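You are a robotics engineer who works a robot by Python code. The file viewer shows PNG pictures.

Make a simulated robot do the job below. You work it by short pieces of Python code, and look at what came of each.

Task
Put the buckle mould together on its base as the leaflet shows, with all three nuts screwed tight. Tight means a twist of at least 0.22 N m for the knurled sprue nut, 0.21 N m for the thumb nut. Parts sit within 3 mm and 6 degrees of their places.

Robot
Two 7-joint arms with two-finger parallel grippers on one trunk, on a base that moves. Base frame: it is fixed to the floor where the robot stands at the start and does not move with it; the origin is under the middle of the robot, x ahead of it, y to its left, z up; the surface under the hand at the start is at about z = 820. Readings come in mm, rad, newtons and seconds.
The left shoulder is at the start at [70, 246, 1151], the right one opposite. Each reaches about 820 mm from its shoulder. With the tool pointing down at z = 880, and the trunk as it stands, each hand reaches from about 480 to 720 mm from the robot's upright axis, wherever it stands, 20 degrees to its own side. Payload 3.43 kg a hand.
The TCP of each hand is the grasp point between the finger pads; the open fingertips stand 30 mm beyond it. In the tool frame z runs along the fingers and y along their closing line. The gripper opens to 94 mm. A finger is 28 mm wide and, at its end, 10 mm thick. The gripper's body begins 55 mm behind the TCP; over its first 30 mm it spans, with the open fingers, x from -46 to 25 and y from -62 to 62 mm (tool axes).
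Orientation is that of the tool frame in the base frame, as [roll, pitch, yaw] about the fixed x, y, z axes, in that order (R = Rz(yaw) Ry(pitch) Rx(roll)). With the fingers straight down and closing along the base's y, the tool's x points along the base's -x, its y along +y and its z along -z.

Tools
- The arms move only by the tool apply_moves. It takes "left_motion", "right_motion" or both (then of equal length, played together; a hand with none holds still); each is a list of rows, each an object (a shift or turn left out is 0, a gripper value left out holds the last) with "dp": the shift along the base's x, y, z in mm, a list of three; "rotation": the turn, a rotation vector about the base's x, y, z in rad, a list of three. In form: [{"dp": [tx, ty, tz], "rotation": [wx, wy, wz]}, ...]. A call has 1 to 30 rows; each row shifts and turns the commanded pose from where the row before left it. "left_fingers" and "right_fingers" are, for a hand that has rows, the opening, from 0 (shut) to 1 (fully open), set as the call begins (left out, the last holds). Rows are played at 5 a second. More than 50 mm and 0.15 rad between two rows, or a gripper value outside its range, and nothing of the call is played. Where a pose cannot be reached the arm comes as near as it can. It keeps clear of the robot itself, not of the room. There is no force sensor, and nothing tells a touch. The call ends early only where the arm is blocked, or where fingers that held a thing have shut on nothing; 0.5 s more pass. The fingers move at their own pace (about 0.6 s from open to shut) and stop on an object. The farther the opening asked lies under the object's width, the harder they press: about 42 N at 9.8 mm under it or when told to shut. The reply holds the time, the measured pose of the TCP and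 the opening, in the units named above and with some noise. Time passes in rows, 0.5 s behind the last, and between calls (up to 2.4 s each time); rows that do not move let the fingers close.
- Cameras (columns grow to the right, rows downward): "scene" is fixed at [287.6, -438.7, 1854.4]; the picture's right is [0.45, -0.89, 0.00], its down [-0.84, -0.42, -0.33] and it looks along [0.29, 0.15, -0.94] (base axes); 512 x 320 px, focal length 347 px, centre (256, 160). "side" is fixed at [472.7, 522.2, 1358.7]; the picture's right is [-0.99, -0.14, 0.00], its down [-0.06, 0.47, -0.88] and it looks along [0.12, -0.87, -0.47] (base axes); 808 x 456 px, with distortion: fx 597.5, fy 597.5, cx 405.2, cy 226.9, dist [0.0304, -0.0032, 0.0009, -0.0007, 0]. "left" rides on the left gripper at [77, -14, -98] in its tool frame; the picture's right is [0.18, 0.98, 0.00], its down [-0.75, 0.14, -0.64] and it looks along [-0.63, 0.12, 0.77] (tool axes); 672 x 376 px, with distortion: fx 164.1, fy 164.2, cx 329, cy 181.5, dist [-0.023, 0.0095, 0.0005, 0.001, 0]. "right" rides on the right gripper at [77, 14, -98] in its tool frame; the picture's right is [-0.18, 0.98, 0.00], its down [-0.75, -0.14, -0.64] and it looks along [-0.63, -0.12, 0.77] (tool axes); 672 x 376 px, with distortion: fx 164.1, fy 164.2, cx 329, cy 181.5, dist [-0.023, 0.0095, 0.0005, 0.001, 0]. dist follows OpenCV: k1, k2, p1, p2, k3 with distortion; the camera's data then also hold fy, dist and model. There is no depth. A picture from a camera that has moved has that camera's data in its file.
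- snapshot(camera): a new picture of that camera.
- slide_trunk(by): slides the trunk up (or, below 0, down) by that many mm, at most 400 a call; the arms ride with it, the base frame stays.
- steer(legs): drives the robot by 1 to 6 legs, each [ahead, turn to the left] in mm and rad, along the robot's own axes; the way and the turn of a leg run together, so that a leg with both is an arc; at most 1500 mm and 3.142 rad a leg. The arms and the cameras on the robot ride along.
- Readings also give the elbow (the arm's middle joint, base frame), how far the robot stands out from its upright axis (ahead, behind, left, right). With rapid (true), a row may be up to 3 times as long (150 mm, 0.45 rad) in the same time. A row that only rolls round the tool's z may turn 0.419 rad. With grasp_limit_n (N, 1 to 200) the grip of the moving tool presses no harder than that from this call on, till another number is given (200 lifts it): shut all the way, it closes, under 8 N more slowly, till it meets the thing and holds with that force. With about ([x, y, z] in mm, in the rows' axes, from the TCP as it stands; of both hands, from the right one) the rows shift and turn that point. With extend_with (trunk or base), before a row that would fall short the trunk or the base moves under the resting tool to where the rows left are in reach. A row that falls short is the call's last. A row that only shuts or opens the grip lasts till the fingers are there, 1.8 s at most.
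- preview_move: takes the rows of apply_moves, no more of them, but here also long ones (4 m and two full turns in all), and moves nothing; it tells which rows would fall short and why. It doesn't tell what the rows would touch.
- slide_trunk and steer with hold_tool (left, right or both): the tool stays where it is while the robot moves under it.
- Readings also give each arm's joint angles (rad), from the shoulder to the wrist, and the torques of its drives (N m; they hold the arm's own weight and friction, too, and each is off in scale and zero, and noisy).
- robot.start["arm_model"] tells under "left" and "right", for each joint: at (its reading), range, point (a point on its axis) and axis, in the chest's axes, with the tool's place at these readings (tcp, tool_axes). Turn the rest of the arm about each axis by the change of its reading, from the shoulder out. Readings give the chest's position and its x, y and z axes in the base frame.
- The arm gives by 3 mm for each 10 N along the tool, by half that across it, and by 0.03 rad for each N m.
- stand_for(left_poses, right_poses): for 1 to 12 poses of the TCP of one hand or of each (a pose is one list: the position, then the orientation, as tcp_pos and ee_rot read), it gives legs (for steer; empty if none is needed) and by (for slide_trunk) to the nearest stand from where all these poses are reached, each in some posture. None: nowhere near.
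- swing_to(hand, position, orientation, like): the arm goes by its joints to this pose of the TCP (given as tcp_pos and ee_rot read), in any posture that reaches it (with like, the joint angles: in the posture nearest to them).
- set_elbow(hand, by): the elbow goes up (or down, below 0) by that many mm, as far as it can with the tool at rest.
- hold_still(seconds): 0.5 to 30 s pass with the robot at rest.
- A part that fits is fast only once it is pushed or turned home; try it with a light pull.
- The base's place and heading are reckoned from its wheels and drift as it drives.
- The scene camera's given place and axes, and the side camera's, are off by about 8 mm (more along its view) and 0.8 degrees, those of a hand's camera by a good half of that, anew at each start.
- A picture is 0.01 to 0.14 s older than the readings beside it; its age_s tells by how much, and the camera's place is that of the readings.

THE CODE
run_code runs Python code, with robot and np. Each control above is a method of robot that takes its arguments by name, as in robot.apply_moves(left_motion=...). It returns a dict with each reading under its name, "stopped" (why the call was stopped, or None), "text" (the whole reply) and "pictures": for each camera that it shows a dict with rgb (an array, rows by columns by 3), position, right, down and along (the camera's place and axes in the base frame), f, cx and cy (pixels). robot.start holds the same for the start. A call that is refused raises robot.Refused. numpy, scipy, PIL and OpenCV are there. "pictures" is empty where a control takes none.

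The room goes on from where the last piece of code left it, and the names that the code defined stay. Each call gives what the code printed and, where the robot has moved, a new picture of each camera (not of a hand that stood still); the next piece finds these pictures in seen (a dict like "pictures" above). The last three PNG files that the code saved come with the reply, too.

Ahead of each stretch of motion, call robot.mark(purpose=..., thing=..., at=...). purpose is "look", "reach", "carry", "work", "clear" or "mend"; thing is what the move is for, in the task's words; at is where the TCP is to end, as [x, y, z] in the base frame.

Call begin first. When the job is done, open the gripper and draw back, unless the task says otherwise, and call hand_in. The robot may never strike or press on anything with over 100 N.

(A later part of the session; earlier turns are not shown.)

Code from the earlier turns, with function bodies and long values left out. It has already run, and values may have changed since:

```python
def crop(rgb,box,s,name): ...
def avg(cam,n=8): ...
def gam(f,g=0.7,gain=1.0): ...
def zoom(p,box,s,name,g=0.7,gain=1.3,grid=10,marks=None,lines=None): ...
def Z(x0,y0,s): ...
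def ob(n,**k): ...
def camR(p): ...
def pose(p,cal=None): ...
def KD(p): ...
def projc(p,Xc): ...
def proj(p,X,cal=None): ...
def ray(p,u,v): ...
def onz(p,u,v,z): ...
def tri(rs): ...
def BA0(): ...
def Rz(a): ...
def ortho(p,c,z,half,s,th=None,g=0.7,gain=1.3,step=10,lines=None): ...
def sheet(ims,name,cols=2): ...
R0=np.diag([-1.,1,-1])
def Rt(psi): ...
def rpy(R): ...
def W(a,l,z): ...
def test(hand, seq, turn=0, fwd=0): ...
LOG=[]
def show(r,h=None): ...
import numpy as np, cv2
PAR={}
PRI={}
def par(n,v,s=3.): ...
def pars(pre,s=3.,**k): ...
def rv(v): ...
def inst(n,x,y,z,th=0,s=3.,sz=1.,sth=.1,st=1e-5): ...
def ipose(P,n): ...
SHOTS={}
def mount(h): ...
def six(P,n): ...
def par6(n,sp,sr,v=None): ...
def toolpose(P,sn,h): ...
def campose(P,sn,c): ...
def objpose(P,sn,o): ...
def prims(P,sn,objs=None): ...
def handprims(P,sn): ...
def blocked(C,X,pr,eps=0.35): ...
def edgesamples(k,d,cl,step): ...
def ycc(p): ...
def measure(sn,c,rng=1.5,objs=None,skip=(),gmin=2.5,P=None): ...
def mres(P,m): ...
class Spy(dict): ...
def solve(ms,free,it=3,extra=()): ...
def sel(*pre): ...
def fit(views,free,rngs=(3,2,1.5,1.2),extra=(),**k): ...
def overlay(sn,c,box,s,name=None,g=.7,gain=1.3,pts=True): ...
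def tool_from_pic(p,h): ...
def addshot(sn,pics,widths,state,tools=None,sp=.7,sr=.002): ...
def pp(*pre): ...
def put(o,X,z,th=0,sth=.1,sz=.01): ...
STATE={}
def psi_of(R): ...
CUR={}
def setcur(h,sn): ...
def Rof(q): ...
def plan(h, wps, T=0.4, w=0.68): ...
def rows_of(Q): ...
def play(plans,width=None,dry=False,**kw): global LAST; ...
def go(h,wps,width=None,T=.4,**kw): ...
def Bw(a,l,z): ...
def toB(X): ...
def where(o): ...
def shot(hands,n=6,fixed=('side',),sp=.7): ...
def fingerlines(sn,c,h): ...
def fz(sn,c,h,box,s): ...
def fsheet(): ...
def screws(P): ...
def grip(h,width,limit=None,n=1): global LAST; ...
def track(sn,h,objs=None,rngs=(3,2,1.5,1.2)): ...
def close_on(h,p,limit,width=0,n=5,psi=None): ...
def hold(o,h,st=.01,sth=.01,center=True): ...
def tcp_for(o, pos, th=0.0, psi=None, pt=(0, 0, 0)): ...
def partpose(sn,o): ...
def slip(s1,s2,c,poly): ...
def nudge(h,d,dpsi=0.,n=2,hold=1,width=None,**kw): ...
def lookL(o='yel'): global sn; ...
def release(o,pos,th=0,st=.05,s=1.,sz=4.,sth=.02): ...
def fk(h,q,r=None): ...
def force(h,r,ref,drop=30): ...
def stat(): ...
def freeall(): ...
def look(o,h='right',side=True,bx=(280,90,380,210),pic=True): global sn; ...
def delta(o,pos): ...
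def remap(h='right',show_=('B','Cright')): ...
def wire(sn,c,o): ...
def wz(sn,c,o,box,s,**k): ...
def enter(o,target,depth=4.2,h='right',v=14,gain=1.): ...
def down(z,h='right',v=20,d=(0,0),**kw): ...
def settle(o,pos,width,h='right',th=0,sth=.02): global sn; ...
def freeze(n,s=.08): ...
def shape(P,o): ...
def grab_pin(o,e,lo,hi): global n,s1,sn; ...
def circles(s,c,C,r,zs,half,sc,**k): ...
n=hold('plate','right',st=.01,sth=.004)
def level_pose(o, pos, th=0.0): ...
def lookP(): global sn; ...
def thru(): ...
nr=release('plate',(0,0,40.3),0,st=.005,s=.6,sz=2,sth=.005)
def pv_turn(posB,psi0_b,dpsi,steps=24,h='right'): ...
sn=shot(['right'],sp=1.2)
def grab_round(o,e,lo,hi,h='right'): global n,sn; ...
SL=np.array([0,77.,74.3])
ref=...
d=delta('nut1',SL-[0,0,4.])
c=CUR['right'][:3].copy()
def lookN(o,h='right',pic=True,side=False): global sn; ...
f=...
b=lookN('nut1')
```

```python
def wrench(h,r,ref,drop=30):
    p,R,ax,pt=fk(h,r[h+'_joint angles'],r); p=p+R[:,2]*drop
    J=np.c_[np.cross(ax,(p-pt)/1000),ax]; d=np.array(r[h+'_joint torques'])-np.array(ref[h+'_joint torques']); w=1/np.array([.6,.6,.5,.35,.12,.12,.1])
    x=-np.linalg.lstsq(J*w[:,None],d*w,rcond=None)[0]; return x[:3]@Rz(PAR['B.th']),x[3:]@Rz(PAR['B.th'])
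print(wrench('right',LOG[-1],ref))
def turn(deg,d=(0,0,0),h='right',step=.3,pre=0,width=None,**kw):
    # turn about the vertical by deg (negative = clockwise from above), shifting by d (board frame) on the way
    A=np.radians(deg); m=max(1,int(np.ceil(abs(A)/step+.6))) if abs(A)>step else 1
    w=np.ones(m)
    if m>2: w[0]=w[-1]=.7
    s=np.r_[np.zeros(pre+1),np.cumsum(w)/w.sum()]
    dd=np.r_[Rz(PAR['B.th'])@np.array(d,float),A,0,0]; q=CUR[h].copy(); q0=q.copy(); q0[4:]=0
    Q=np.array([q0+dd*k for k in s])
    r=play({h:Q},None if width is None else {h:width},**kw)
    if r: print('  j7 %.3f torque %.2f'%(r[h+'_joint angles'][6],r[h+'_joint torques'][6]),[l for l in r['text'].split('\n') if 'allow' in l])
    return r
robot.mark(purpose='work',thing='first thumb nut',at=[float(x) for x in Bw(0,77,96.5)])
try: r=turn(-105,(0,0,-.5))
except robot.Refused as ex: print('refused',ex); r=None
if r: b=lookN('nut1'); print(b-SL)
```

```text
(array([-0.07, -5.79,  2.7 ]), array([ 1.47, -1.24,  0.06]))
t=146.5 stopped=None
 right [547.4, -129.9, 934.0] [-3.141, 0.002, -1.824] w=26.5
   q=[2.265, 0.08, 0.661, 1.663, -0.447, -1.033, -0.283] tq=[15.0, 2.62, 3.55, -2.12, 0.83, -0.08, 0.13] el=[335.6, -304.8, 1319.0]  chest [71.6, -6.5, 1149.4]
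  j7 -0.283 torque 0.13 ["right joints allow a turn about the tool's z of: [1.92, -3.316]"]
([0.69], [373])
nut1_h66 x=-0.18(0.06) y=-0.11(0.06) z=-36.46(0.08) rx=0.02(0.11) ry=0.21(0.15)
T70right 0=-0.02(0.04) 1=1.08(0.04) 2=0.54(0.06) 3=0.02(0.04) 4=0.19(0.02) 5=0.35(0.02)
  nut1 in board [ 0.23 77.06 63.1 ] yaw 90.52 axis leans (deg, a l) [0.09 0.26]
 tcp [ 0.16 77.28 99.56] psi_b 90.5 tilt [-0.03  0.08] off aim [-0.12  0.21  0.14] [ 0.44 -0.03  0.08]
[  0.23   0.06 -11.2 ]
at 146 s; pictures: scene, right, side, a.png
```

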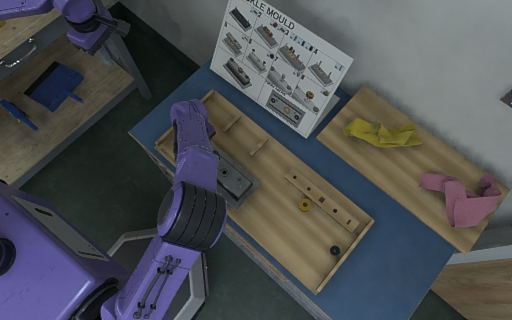

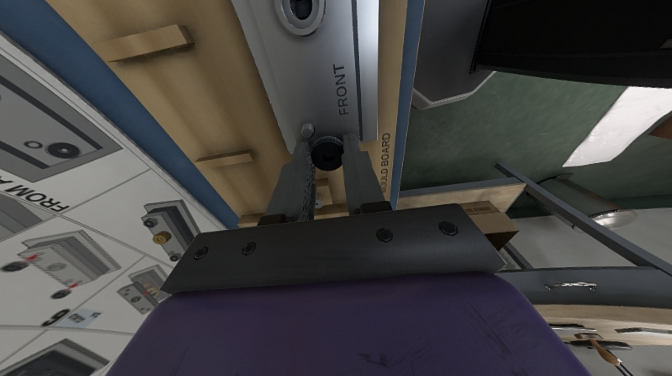

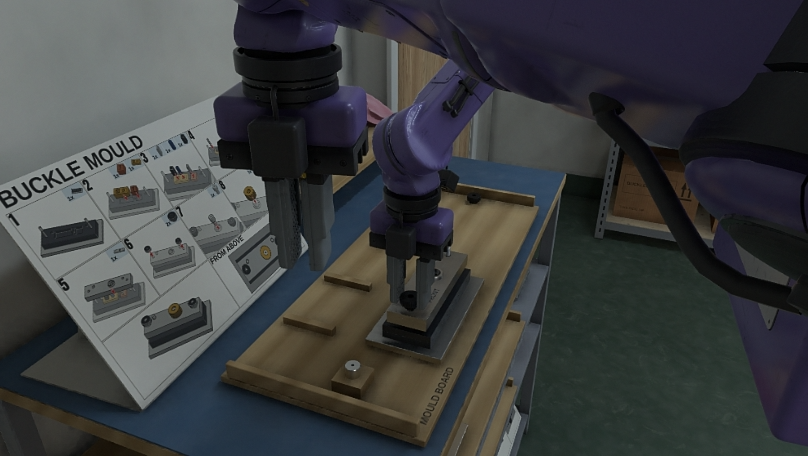

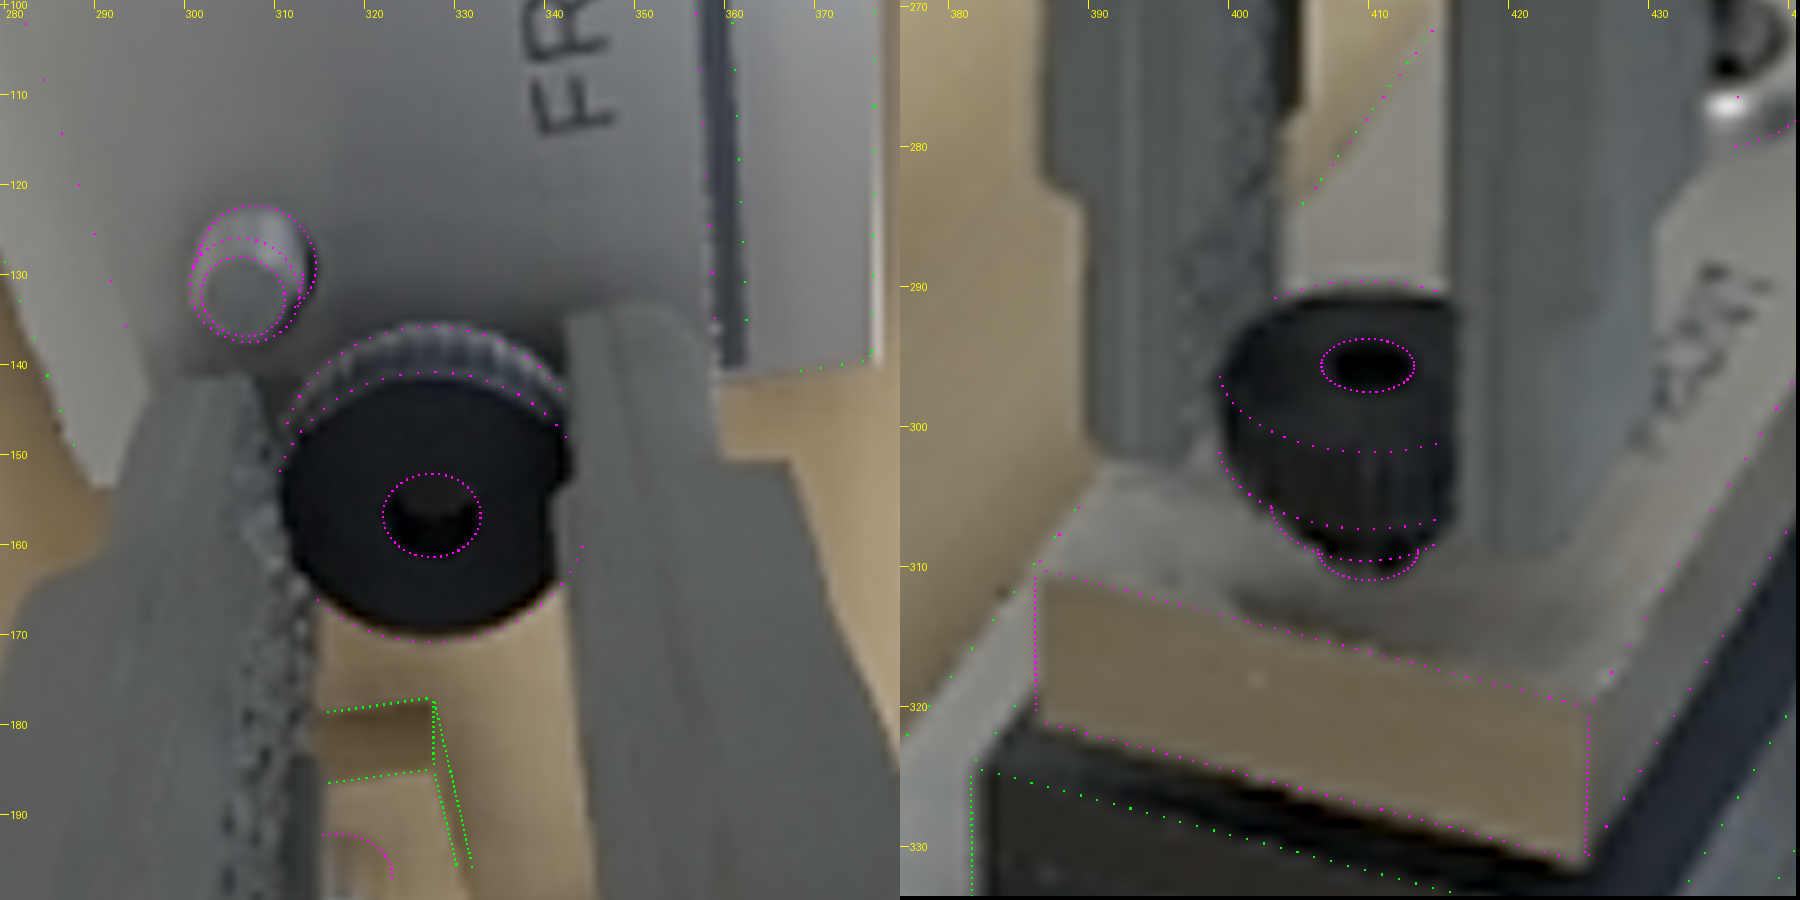

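```python
def maxturn(deg,h='right'):
    m=int(abs(deg)//10); t=robot.preview_move(**{h+'_motion':[{'rotation':[0,0,float(np.radians(deg)/m)]}]*m})['text']; return t
print(maxturn(-240))
r=turn(-165,(0,0,-.6),step=.4)
if r: b=lookN('nut1'); print(b-SL)
```

```text
right hand would fall short: row 22, 23, 24 (row 22: the arm would meet the robot's body; short by 0.0 mm and 0.052 rad; another posture of the arm reaches the last pose; with extend_with the robot looks for a place from which the rows are in reach)
t=148.6 stopped=None
 right [546.2, -130.2, 933.1] [3.138, 0.002, 1.58] w=26.5
   q=[2.442, -0.234, 0.386, 1.662, 0.112, -0.874, 2.155] tq=[13.76, 5.82, 0.64, -2.97, 0.24, 0.16, 0.18] el=[312.6, -219.1, 1346.1]  chest [71.0, -4.9, 1150.5]
  j7 2.155 torque 0.18 ["right joints allow a turn about the tool's z of: [0.175, -6.283]"]
([0.7], [464])
nut1_h66 x=-0.15(0.06) y=-0.06(0.05) z=-36.41(0.08) rx=-0.03(0.11) ry=0.19(0.15)
T71right 0=-0.25(0.06) 1=0.72(0.07) 2=1.37(0.08) 3=0.08(0.05) 4=0.12(0.03) 5=0.16(0.02)
  nut1 in board [ 0.03 77.2  62.47] yaw -74.57 axis leans (deg, a l) [-0.05 -0.33]
 tcp [ 0.04 76.97 98.88] psi_b -74.6 tilt [ 0.11 -0.16] off aim [-0.12 -0.3  -0.08] [-0.09  0.11 -0.16]
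[  0.03   0.2  -11.83]
at 149 s; pictures: scene, right, side, a.png
```

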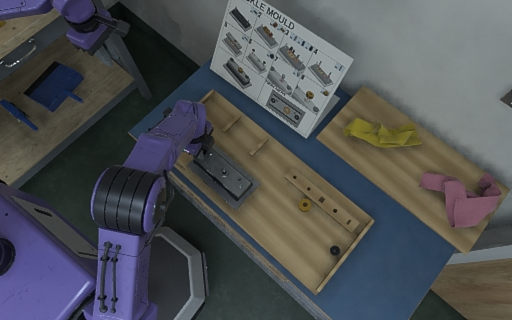

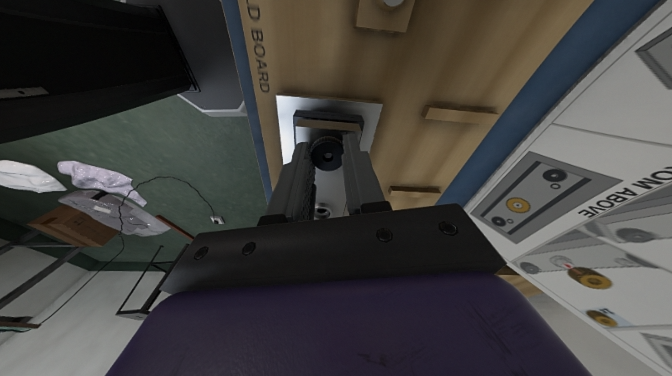

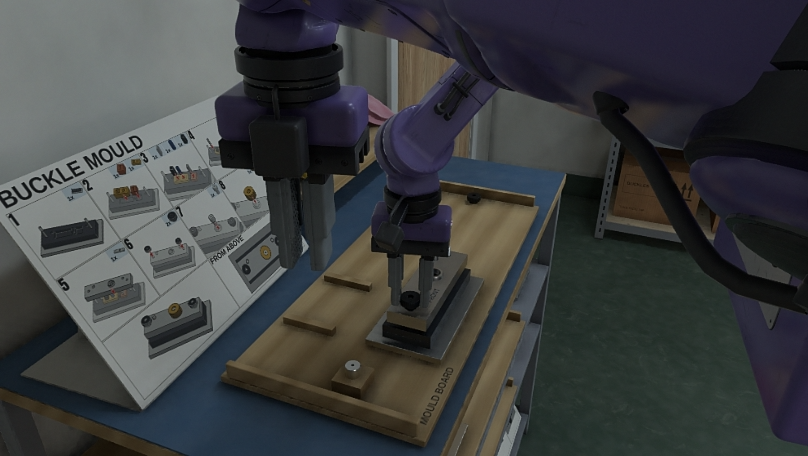

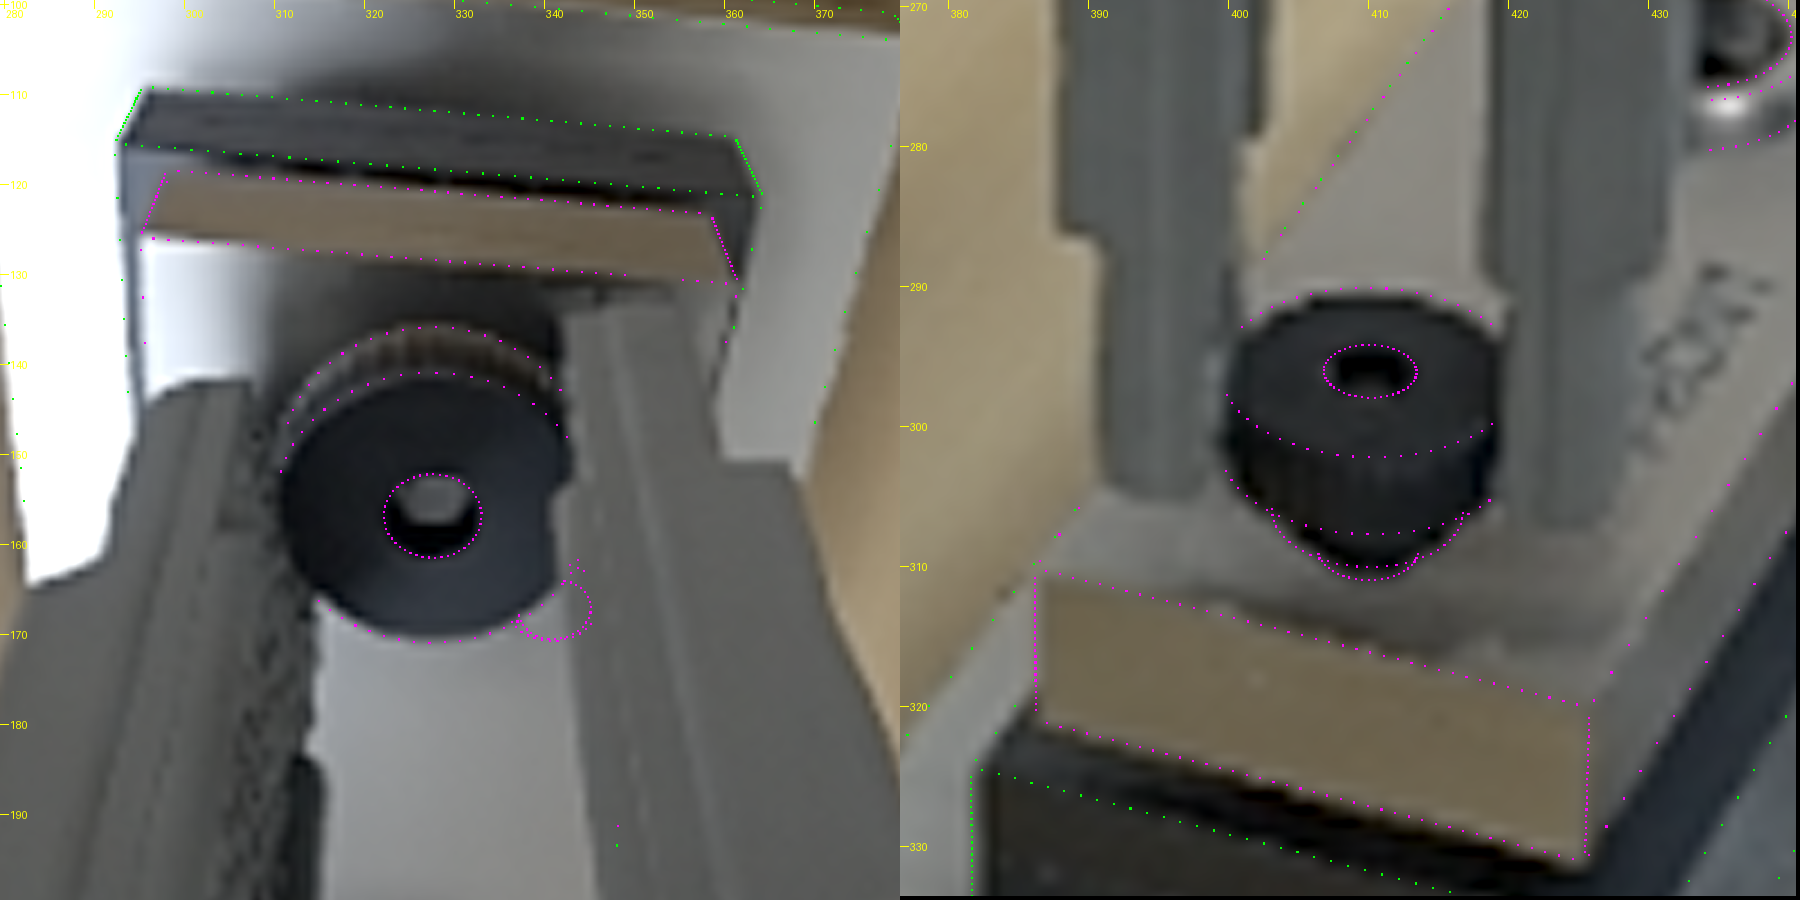

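```python
def windback(o,C,deg,d=(0,0,0),width=36,h='right',pic=True):
    global sn,nr,b
    z=toB(objpose(PAR,sn,o)[1])[2]
    r=turn(deg,d,h,step=.41,pre=1,width=width)
    if not r: return None
    nr=release(o,(C[0],C[1],z),0,st=.001,s=.15,sz=1.,sth=1e-5)
    sn=shot([h],sp=1.2); track(sn,h,[x for x in stat() if x!=o],rngs=(5,4,3,2,1.5,1.2))
    print(fit([(sn,h,[o]),(sn,'side',[o])],sel(nr),rngs=(2,1.5,1.2))); b=partpose(sn,o)
    e=(Bw(*b)-CUR[h][:3])@(Rof(CUR[h])@R0); print(' nut in hand frame',e,' tips z %.2f'%(toB(CUR[h][:3])[2]-29.3))
    if pic: sheet([overlay(sn,h,(280,100,380,200),9),overlay(sn,'side',(Bw(*b)+[0,0,5],(32,32)),14)],'a.png')
    return e
e=windback('nut1',SL,330,(0,0,1.5))
```

```text
t=152.5 stopped=None
 right [545.8, -130.6, 933.2] [3.139, 0.005, 1.059] w=35.8
   q=[1.672, 0.443, 1.381, 1.663, -0.977, -1.703, -2.637] tq=[17.31, 0.86, 6.93, -0.4, 0.08, 0.03, 0.06] el=[351.6, -402.1, 1171.2]  chest [72.1, -4.8, 1150.1]
  j7 -2.637 torque 0.06 ["right joints allow a turn about the tool's z of: [6.109, -0.524]"]
track ([0.56], [382])
T72right 0=0.90(0.06) 1=-0.10(0.05) 2=1.08(0.07) 3=0.17(0.04) 4=-0.01(0.03) 5=-0.22(0.02)
 off from aim [-0.08 -0.47 -1.2 ] deg [-0.28 -0.1  -0.01]  in board [ 0.08 76.5  99.18] psi 255.15589055018302 tilt [-0.1  -0.01]
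([1.02, 0.74], [116, 65])
  nut1 in board [-0.04 76.98 62.13] yaw -0.00 axis leans (deg, a l) [-0.01 -0.03]
 nut in hand frame [ -0.48  -0.27 -37.05]  tips z 69.88
at 153 s; pictures: scene, right, side, a.png
```

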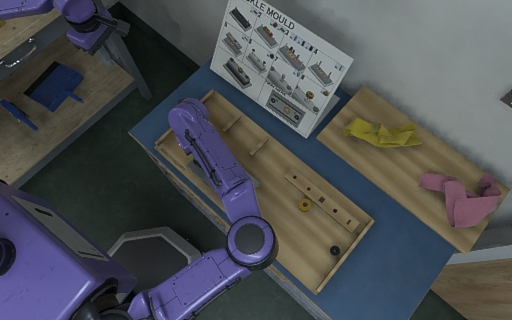

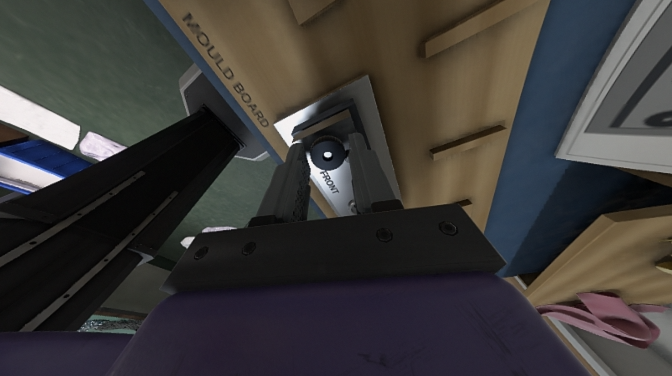

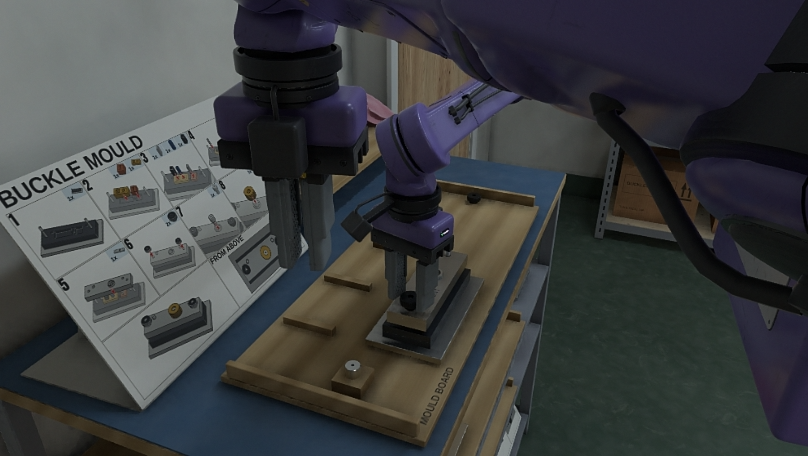

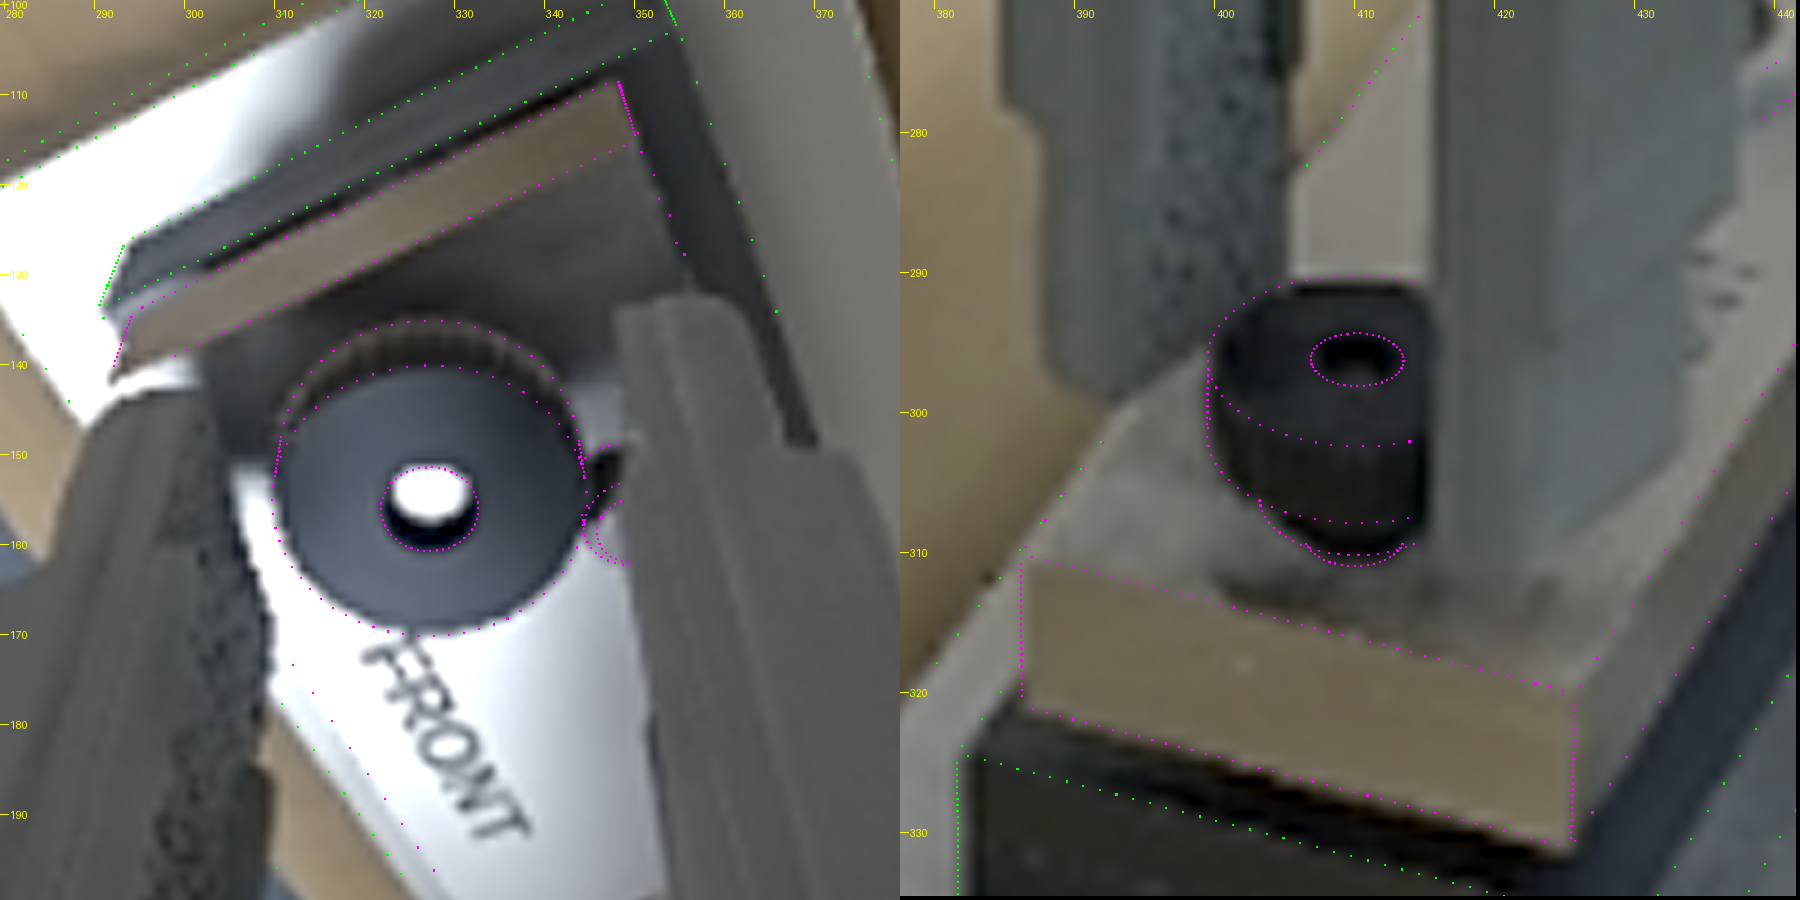

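```python
def stroke(o,deg,width=23,pitch=1.3,h='right',step=.41,d=(0,0),pic=True,**kw):
    global n,b
    n=hold(o,h,st=.002,sth=1e-5); PRI[n+'.y']=(0,.3); PRI[n+'.x']=(PAR[n+'.x'],.3); par(n+'.th',0,1e-5); PRI[n+'.z']=(PAR[n+'.z'],.15)
    r=turn(deg,(d[0],d[1],pitch*deg/360),h,step=step,pre=1,width=width,**kw)
    if r: b=lookN(o,h,pic=pic,side=True)
    return r
r=stroke('nut1',-330,d=(0,.3))
```

```text
held [ -0.48  -0.27 -37.05] 104.84411339674419
t=156.5 stopped=None
 right [547.6, -131.5, 930.5] [3.135, -0.001, 1.573] w=27.2
   q=[2.436, -0.223, 0.391, 1.669, 0.089, -0.864, 2.171] tq=[13.85, 6.01, 1.01, -3.7, 0.36, 0.07, 0.18] el=[312.6, -217.5, 1344.4]  chest [71.2, -4.8, 1152.1]
  j7 2.171 torque 0.18 ["right joints allow a turn about the tool's z of: [0.175, -6.283]"]
([0.71, 0.66], [470, 73])
nut1_h72 x=-0.03(0.08) y=-0.14(0.06) z=-36.83(0.10) rx=0.02(0.11) ry=0.13(0.11)
T73right 0=0.19(0.05) 1=1.00(0.07) 2=0.40(0.07) 3=0.11(0.05) 4=0.19(0.03) 5=0.06(0.03)
  nut1 in board [ 0.13 76.69 60.57] yaw -74.99 axis leans (deg, a l) [-0.22 -0.38]
 tcp [ 0.12 76.53 97.4 ] psi_b -75.0 tilt [ 0.19 -0.3 ] off aim [ 0.04 -0.28 -0.59] [-0.15  0.19 -0.3 ]
at 157 s; pictures: scene, right, side, a.png
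```

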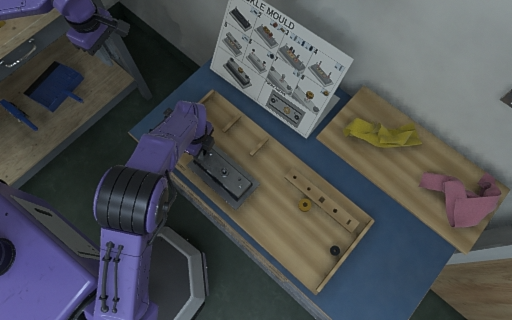

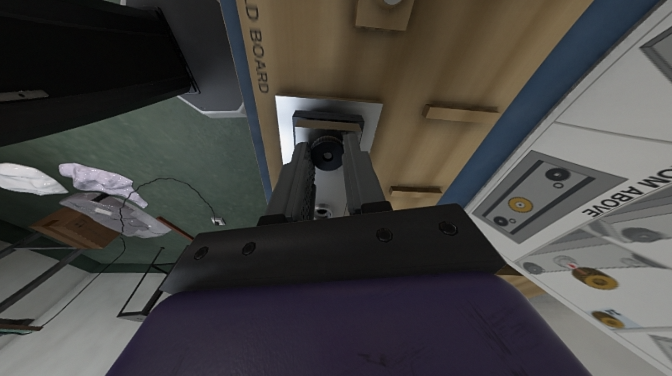

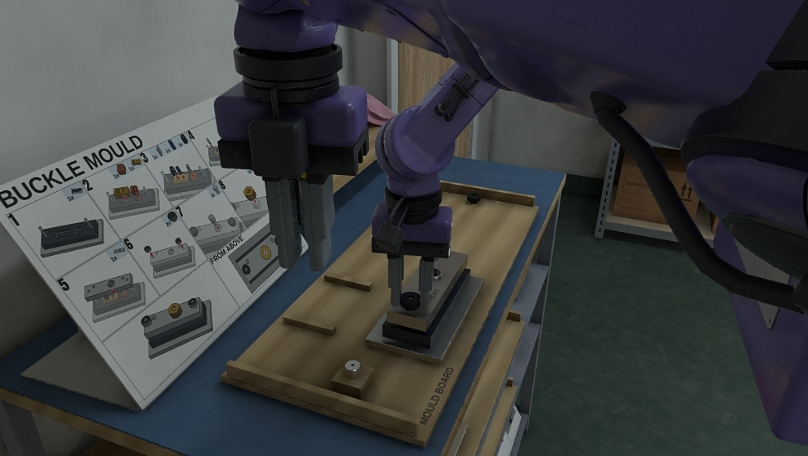

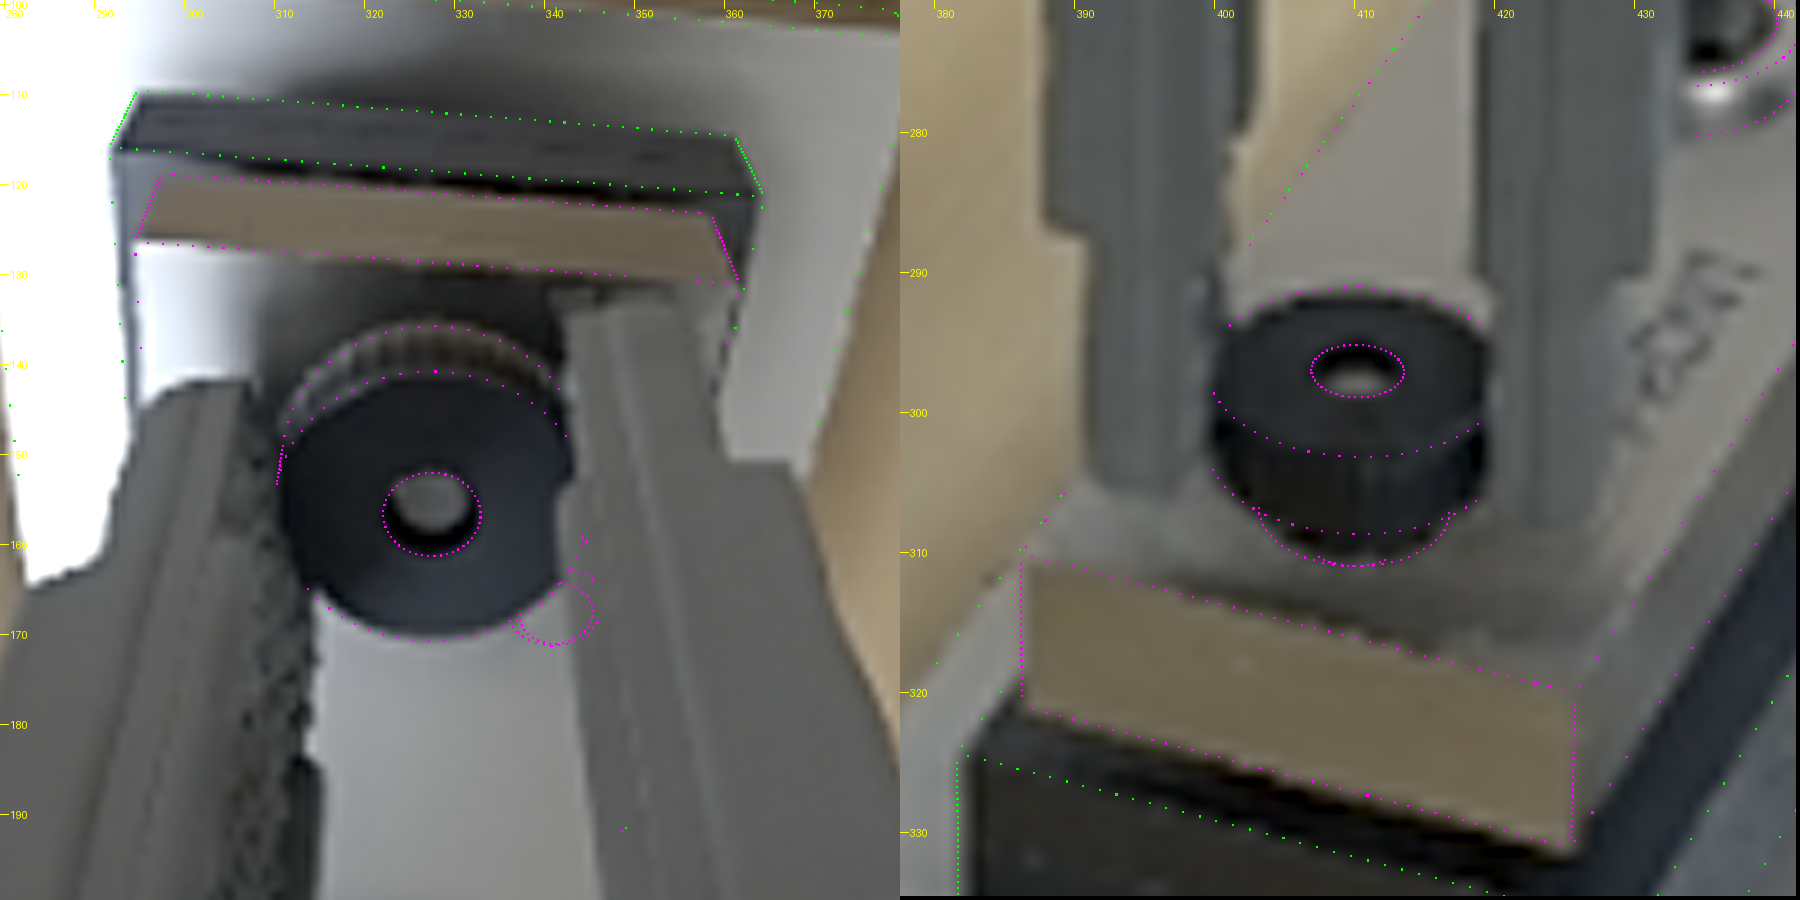

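```python
e=windback('nut1',SL,330,(0,0,1.2),pic=False); print(b)
if e is not None and np.hypot(*e[:2])<1.2 and b[2]>60.2:
    r=stroke('nut1',-330,pitch=1.8)
```

```text
t=160.5 stopped=None
 right [546.1, -130.4, 931.4] [3.138, 0.0, 1.053] w=35.6
   q=[1.663, 0.443, 1.386, 1.665, -0.986, -1.705, -2.632] tq=[17.33, 0.95, 7.0, -0.43, 0.0, -0.03, 0.15] el=[355.0, -400.2, 1172.9]  chest [71.3, -4.6, 1152.2]
  j7 -2.632 torque 0.15 ["right joints allow a turn about the tool's z of: [6.109, -0.524]"]
track ([0.56], [377])
T74right 0=0.42(0.06) 1=0.62(0.05) 2=0.79(0.08) 3=0.20(0.04) 4=0.06(0.04) 5=-0.15(0.02)
 off from aim [-0.18  0.79 -0.01] deg [ 0.07  0.02 -0.17]  in board [-0.25 77.24 98.59] psi 255.0811094966755 tilt [ 0.02 -0.17]
([0.99, 0.67], [120, 64])
  nut1 in board [-0.04 76.99 61.08] yaw -0.00 axis leans (deg, a l) [-0.01 -0.03]
 nut in hand frame [  0.26   0.18 -37.5 ]  tips z 69.29
[-0.04 76.99 61.08]
held [  0.26   0.18 -37.5 ] 104.91880821231074
t=164.5 stopped=None
 right [546.6, -130.9, 931.8] [3.139, -0.001, 1.58] w=27.5
   q=[2.428, -0.213, 0.4, 1.667, 0.068, -0.866, 2.182] tq=[15.63, 6.56, 0.68, -3.16, 0.11, -0.22, 0.19] el=[315.8, -218.6, 1346.1]  chest [70.8, -6.0, 1151.3]
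  j7 2.182 torque 0.19 ["right joints allow a turn about the tool's z of: [0.175, -6.283]"]
([0.69, 0.56], [480, 70])
nut1_h74 x=0.52(0.08) y=-0.05(0.05) z=-37.21(0.10) rx=-0.01(0.11) ry=0.07(0.11)
T75right 0=1.09(0.05) 1=0.37(0.07) 2=-0.04(0.07) 3=0.07(0.05) 4=0.16(0.03) 5=0.08(0.02)
  nut1 in board [ 0.2  76.83 59.63] yaw -74.60 axis leans (deg, a l) [ 0.03 -0.36]
 tcp [ 0.12 77.16 96.84] psi_b -74.6 tilt [ 0.28 -0.07] off aim [ 0.37 -0.09 -0.09] [ 0.32  0.28 -0.07]
at 164 s; pictures: scene, side, a.png
```

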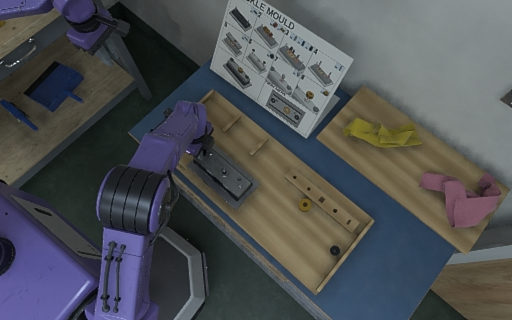

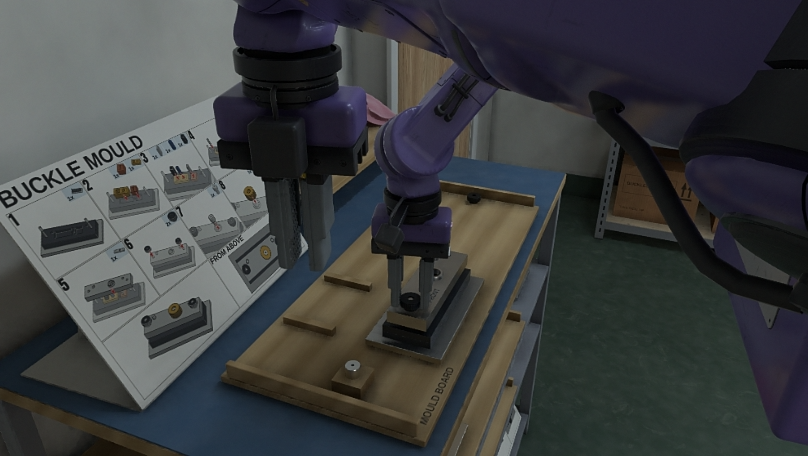

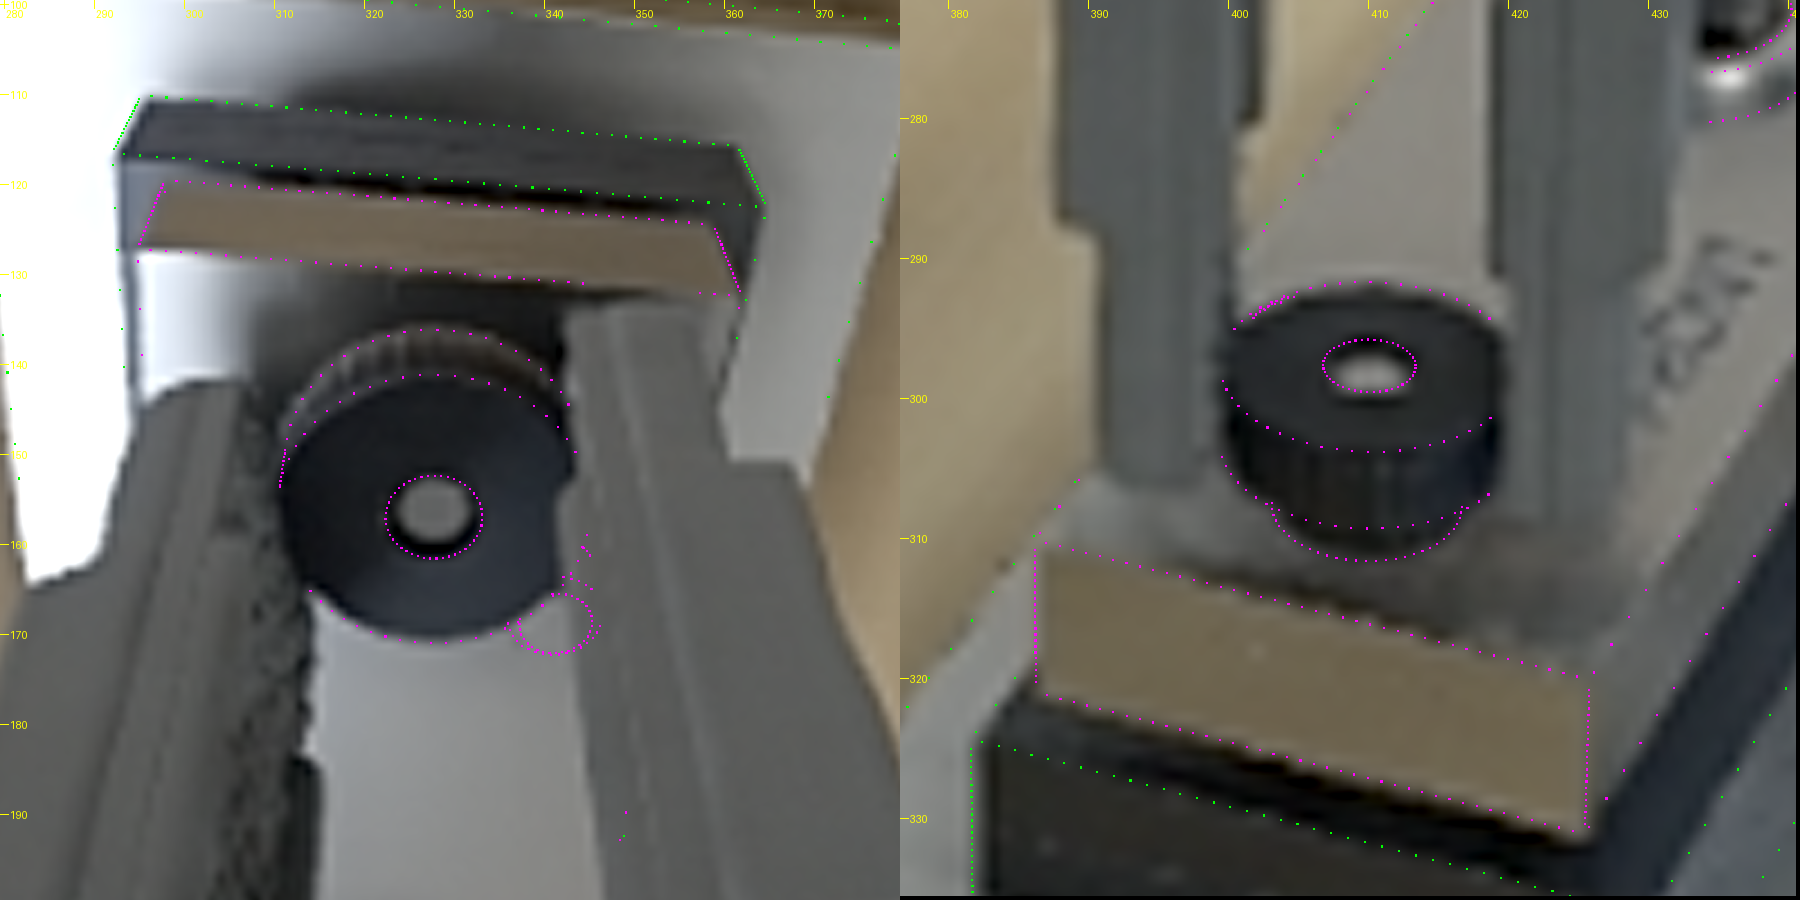

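```python
def turn(deg,d=(0,0,0),h='right',step=.3,pre=0,width=None,early=False,**kw):
    A=np.radians(deg); m=max(1,int(np.ceil(abs(A)/step+.6))) if abs(A)>step else 1
    w=np.ones(m)
    if m>2: w[0]=w[-1]=.7
    s=np.r_[np.zeros(pre+1),np.cumsum(w)/w.sum()]
    s2=np.clip((np.arange(len(s))-pre)/2.,0,1) if early else s
    dp=np.r_[Rz(PAR['B.th'])@np.array(d,float),0,0,0]; da=np.r_[0,0,0,A,0,0]; q0=CUR[h].copy(); q0[4:]=0
    Q=np.array([q0+da*k+dp*k2 for k,k2 in zip(s,s2)])
    r=play({h:Q},None if width is None else {h:width},**kw)
    if r: print('  j7 %.3f torque %.2f'%(r[h+'_joint angles'][6],r[h+'_joint torques'][6]))
    return r
def windback(o,C,deg,d=(0,0,0),width=36,h='right',pic=True):
    global sn,nr,b
    z=toB(objpose(PAR,sn,o)[1])[2]
    r=turn(deg,d,h,step=.41,pre=1,width=width,early=True)
    if not r: return None
    nr=release(o,(C[0],C[1],z),0,st=.001,s=.15,sz=1.,sth=1e-5)
    sn=shot([h],sp=1.2); track(sn,h,[x for x in stat() if x!=o],rngs=(5,4,3,2,1.5,1.2))
    print(fit([(sn,h,[o]),(sn,'side',[o])],sel(nr),rngs=(2,1.5,1.2))); b=partpose(sn,o)
    e=(Bw(*b)-CUR[h][:3])@(Rof(CUR[h])@R0); print(' nut in hand frame',e,' tips z %.2f'%(toB(CUR[h][:3])[2]-29.3))
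    if pic: sheet([overlay(sn,h,(280,100,380,200),9),overlay(sn,'side',(Bw(*b)+[0,0,5],(32,32)),14)],'a.png')
    return e
e=windback('nut1',SL,330,(0,0,1.4)); print(b)
r_=robot.snapshot(camera='scene'); print([k for k in r_ if k!='pictures'])
```

```text
t=168.4 stopped=None
 right [546.3, -130.1, 932.8] [3.136, 0.003, 1.057] w=36.0
   q=[1.663, 0.442, 1.386, 1.665, -0.986, -1.707, -2.63] tq=[17.42, 0.17, 6.96, -0.06, -0.04, 0.03, 0.04] el=[353.0, -399.7, 1171.3]  chest [71.4, -6.0, 1150.7]
  j7 -2.630 torque 0.04
track ([0.55], [345])
T76right 0=0.71(0.06) 1=0.38(0.05) 2=0.21(0.07) 3=0.10(0.04) 4=0.13(0.04) 5=-0.15(0.03)
 off from aim [-0.49  0.55  0.07] deg [-0.2  -0.17 -0.12]  in board [-0.5  77.56 98.31] psi 255.2040829111559 tilt [-0.17 -0.12]
([1.16, 0.44], [106, 61])
  nut1 in board [ 0.23 76.76 59.67] yaw 0.00 axis leans (deg, a l) [ 0.01 -0.04]
 nut in hand frame [  0.52   0.78 -38.64]  tips z 69.01
[ 0.23 76.76 59.67]
['stopped', 'text', 'taken']
at 168 s; pictures: scene, right, side, a.png
```

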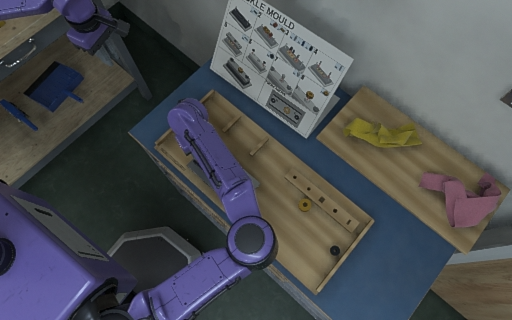

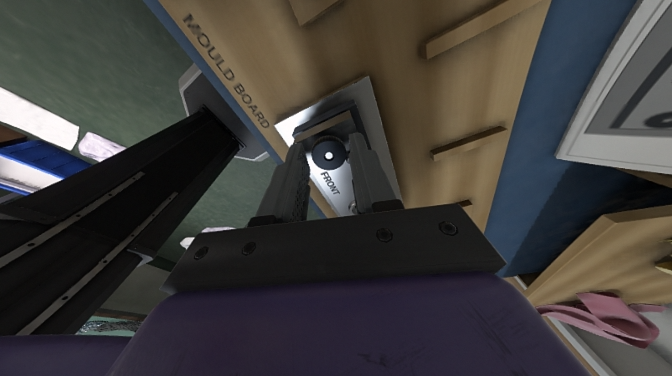

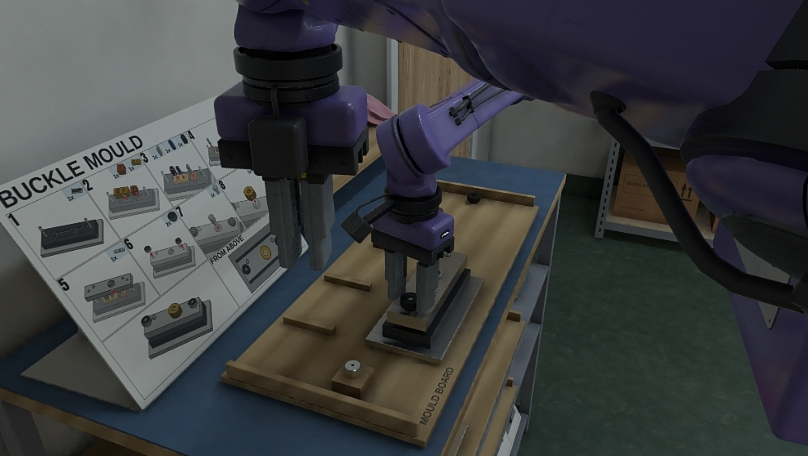

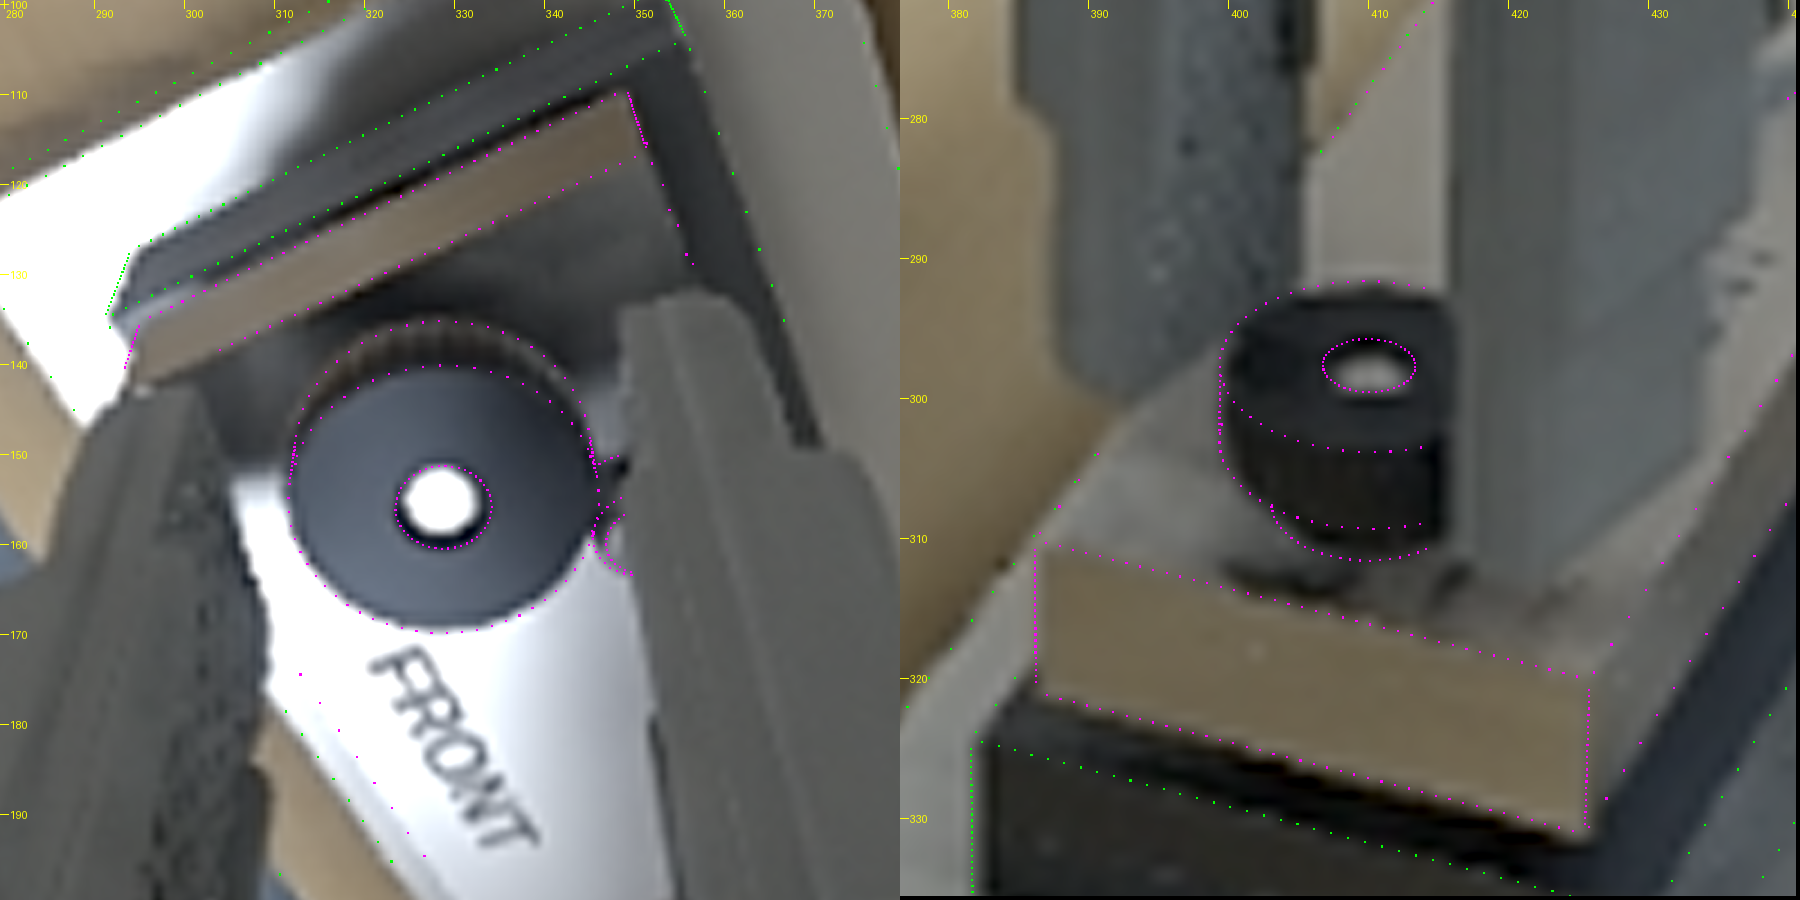

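```python
r=stroke('nut1',-270,pitch=1.4,d=(.45,-.45),pic=False)
if r and r['right_joint torques'][6]<.3:
    r=turn(-60,(0,0,-.2),step=.22); b=lookN('nut1',side=True)
```

```text
held [  0.52   0.78 -38.64] 104.79613680105355
t=172.0 stopped=None
 right [548.4, -130.4, 930.1] [3.132, 0.002, 2.622] w=27.0
   q=[2.325, -0.012, 0.565, 1.669, -0.302, -0.942, 1.421] tq=[15.89, 4.04, 3.14, -2.62, 0.68, -0.03, 0.17] el=[328.2, -280.4, 1332.0]  chest [71.8, -5.9, 1150.9]
  j7 1.421 torque 0.17
([0.57, 1.36], [1156, 28])
nut1_h76 x=0.19(0.09) y=-0.30(0.07) z=-38.27(0.12) rx=-0.04(0.11) ry=0.06(0.11)
T77right 0=1.36(0.03) 1=2.03(0.02) 2=0.56(0.02) 3=-0.03(0.01) 4=0.21(0.02) 5=0.42(0.01)
  nut1 in board [ 0.47 76.94 58.17] yaw -14.66 axis leans (deg, a l) [ 0.04 -0.45]
 tcp [ 0.35 76.97 96.44] psi_b -14.7 tilt [ 0.44 -0.15] off aim [ 0.39 -0.15 -0.82] [ 0.14  0.44 -0.15]
t=173.7 stopped=None
 right [548.0, -130.4, 929.9] [3.134, -0.001, 1.576] w=27.0
   q=[2.428, -0.209, 0.405, 1.667, 0.058, -0.867, 2.192] tq=[15.39, 6.14, 1.82, -3.83, 0.72, 0.08, 0.18] el=[312.3, -222.2, 1344.2]  chest [71.5, -6.3, 1150.5]
  j7 2.192 torque 0.18
([0.7, 0.88], [463, 62])
nut1_h76 x=0.39(0.09) y=-0.15(0.06) z=-38.29(0.11) rx=0.01(0.11) ry=0.00(0.11)
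T78right 0=0.57(0.05) 1=0.77(0.07) 2=1.10(0.07) 3=0.03(0.05) 4=0.19(0.03) 5=0.19(0.02)
  nut1 in board [ 0.17 76.56 58.16] yaw -74.73 axis leans (deg, a l) [-0.13 -0.29]
 tcp [ 0.13 76.79 96.45] psi_b -74.7 tilt [ 0.24 -0.19] off aim [-0.22 -0.17  0.21] [-0.07  0.24 -0.19]
at 174 s; pictures: scene, right, side, a.png
```

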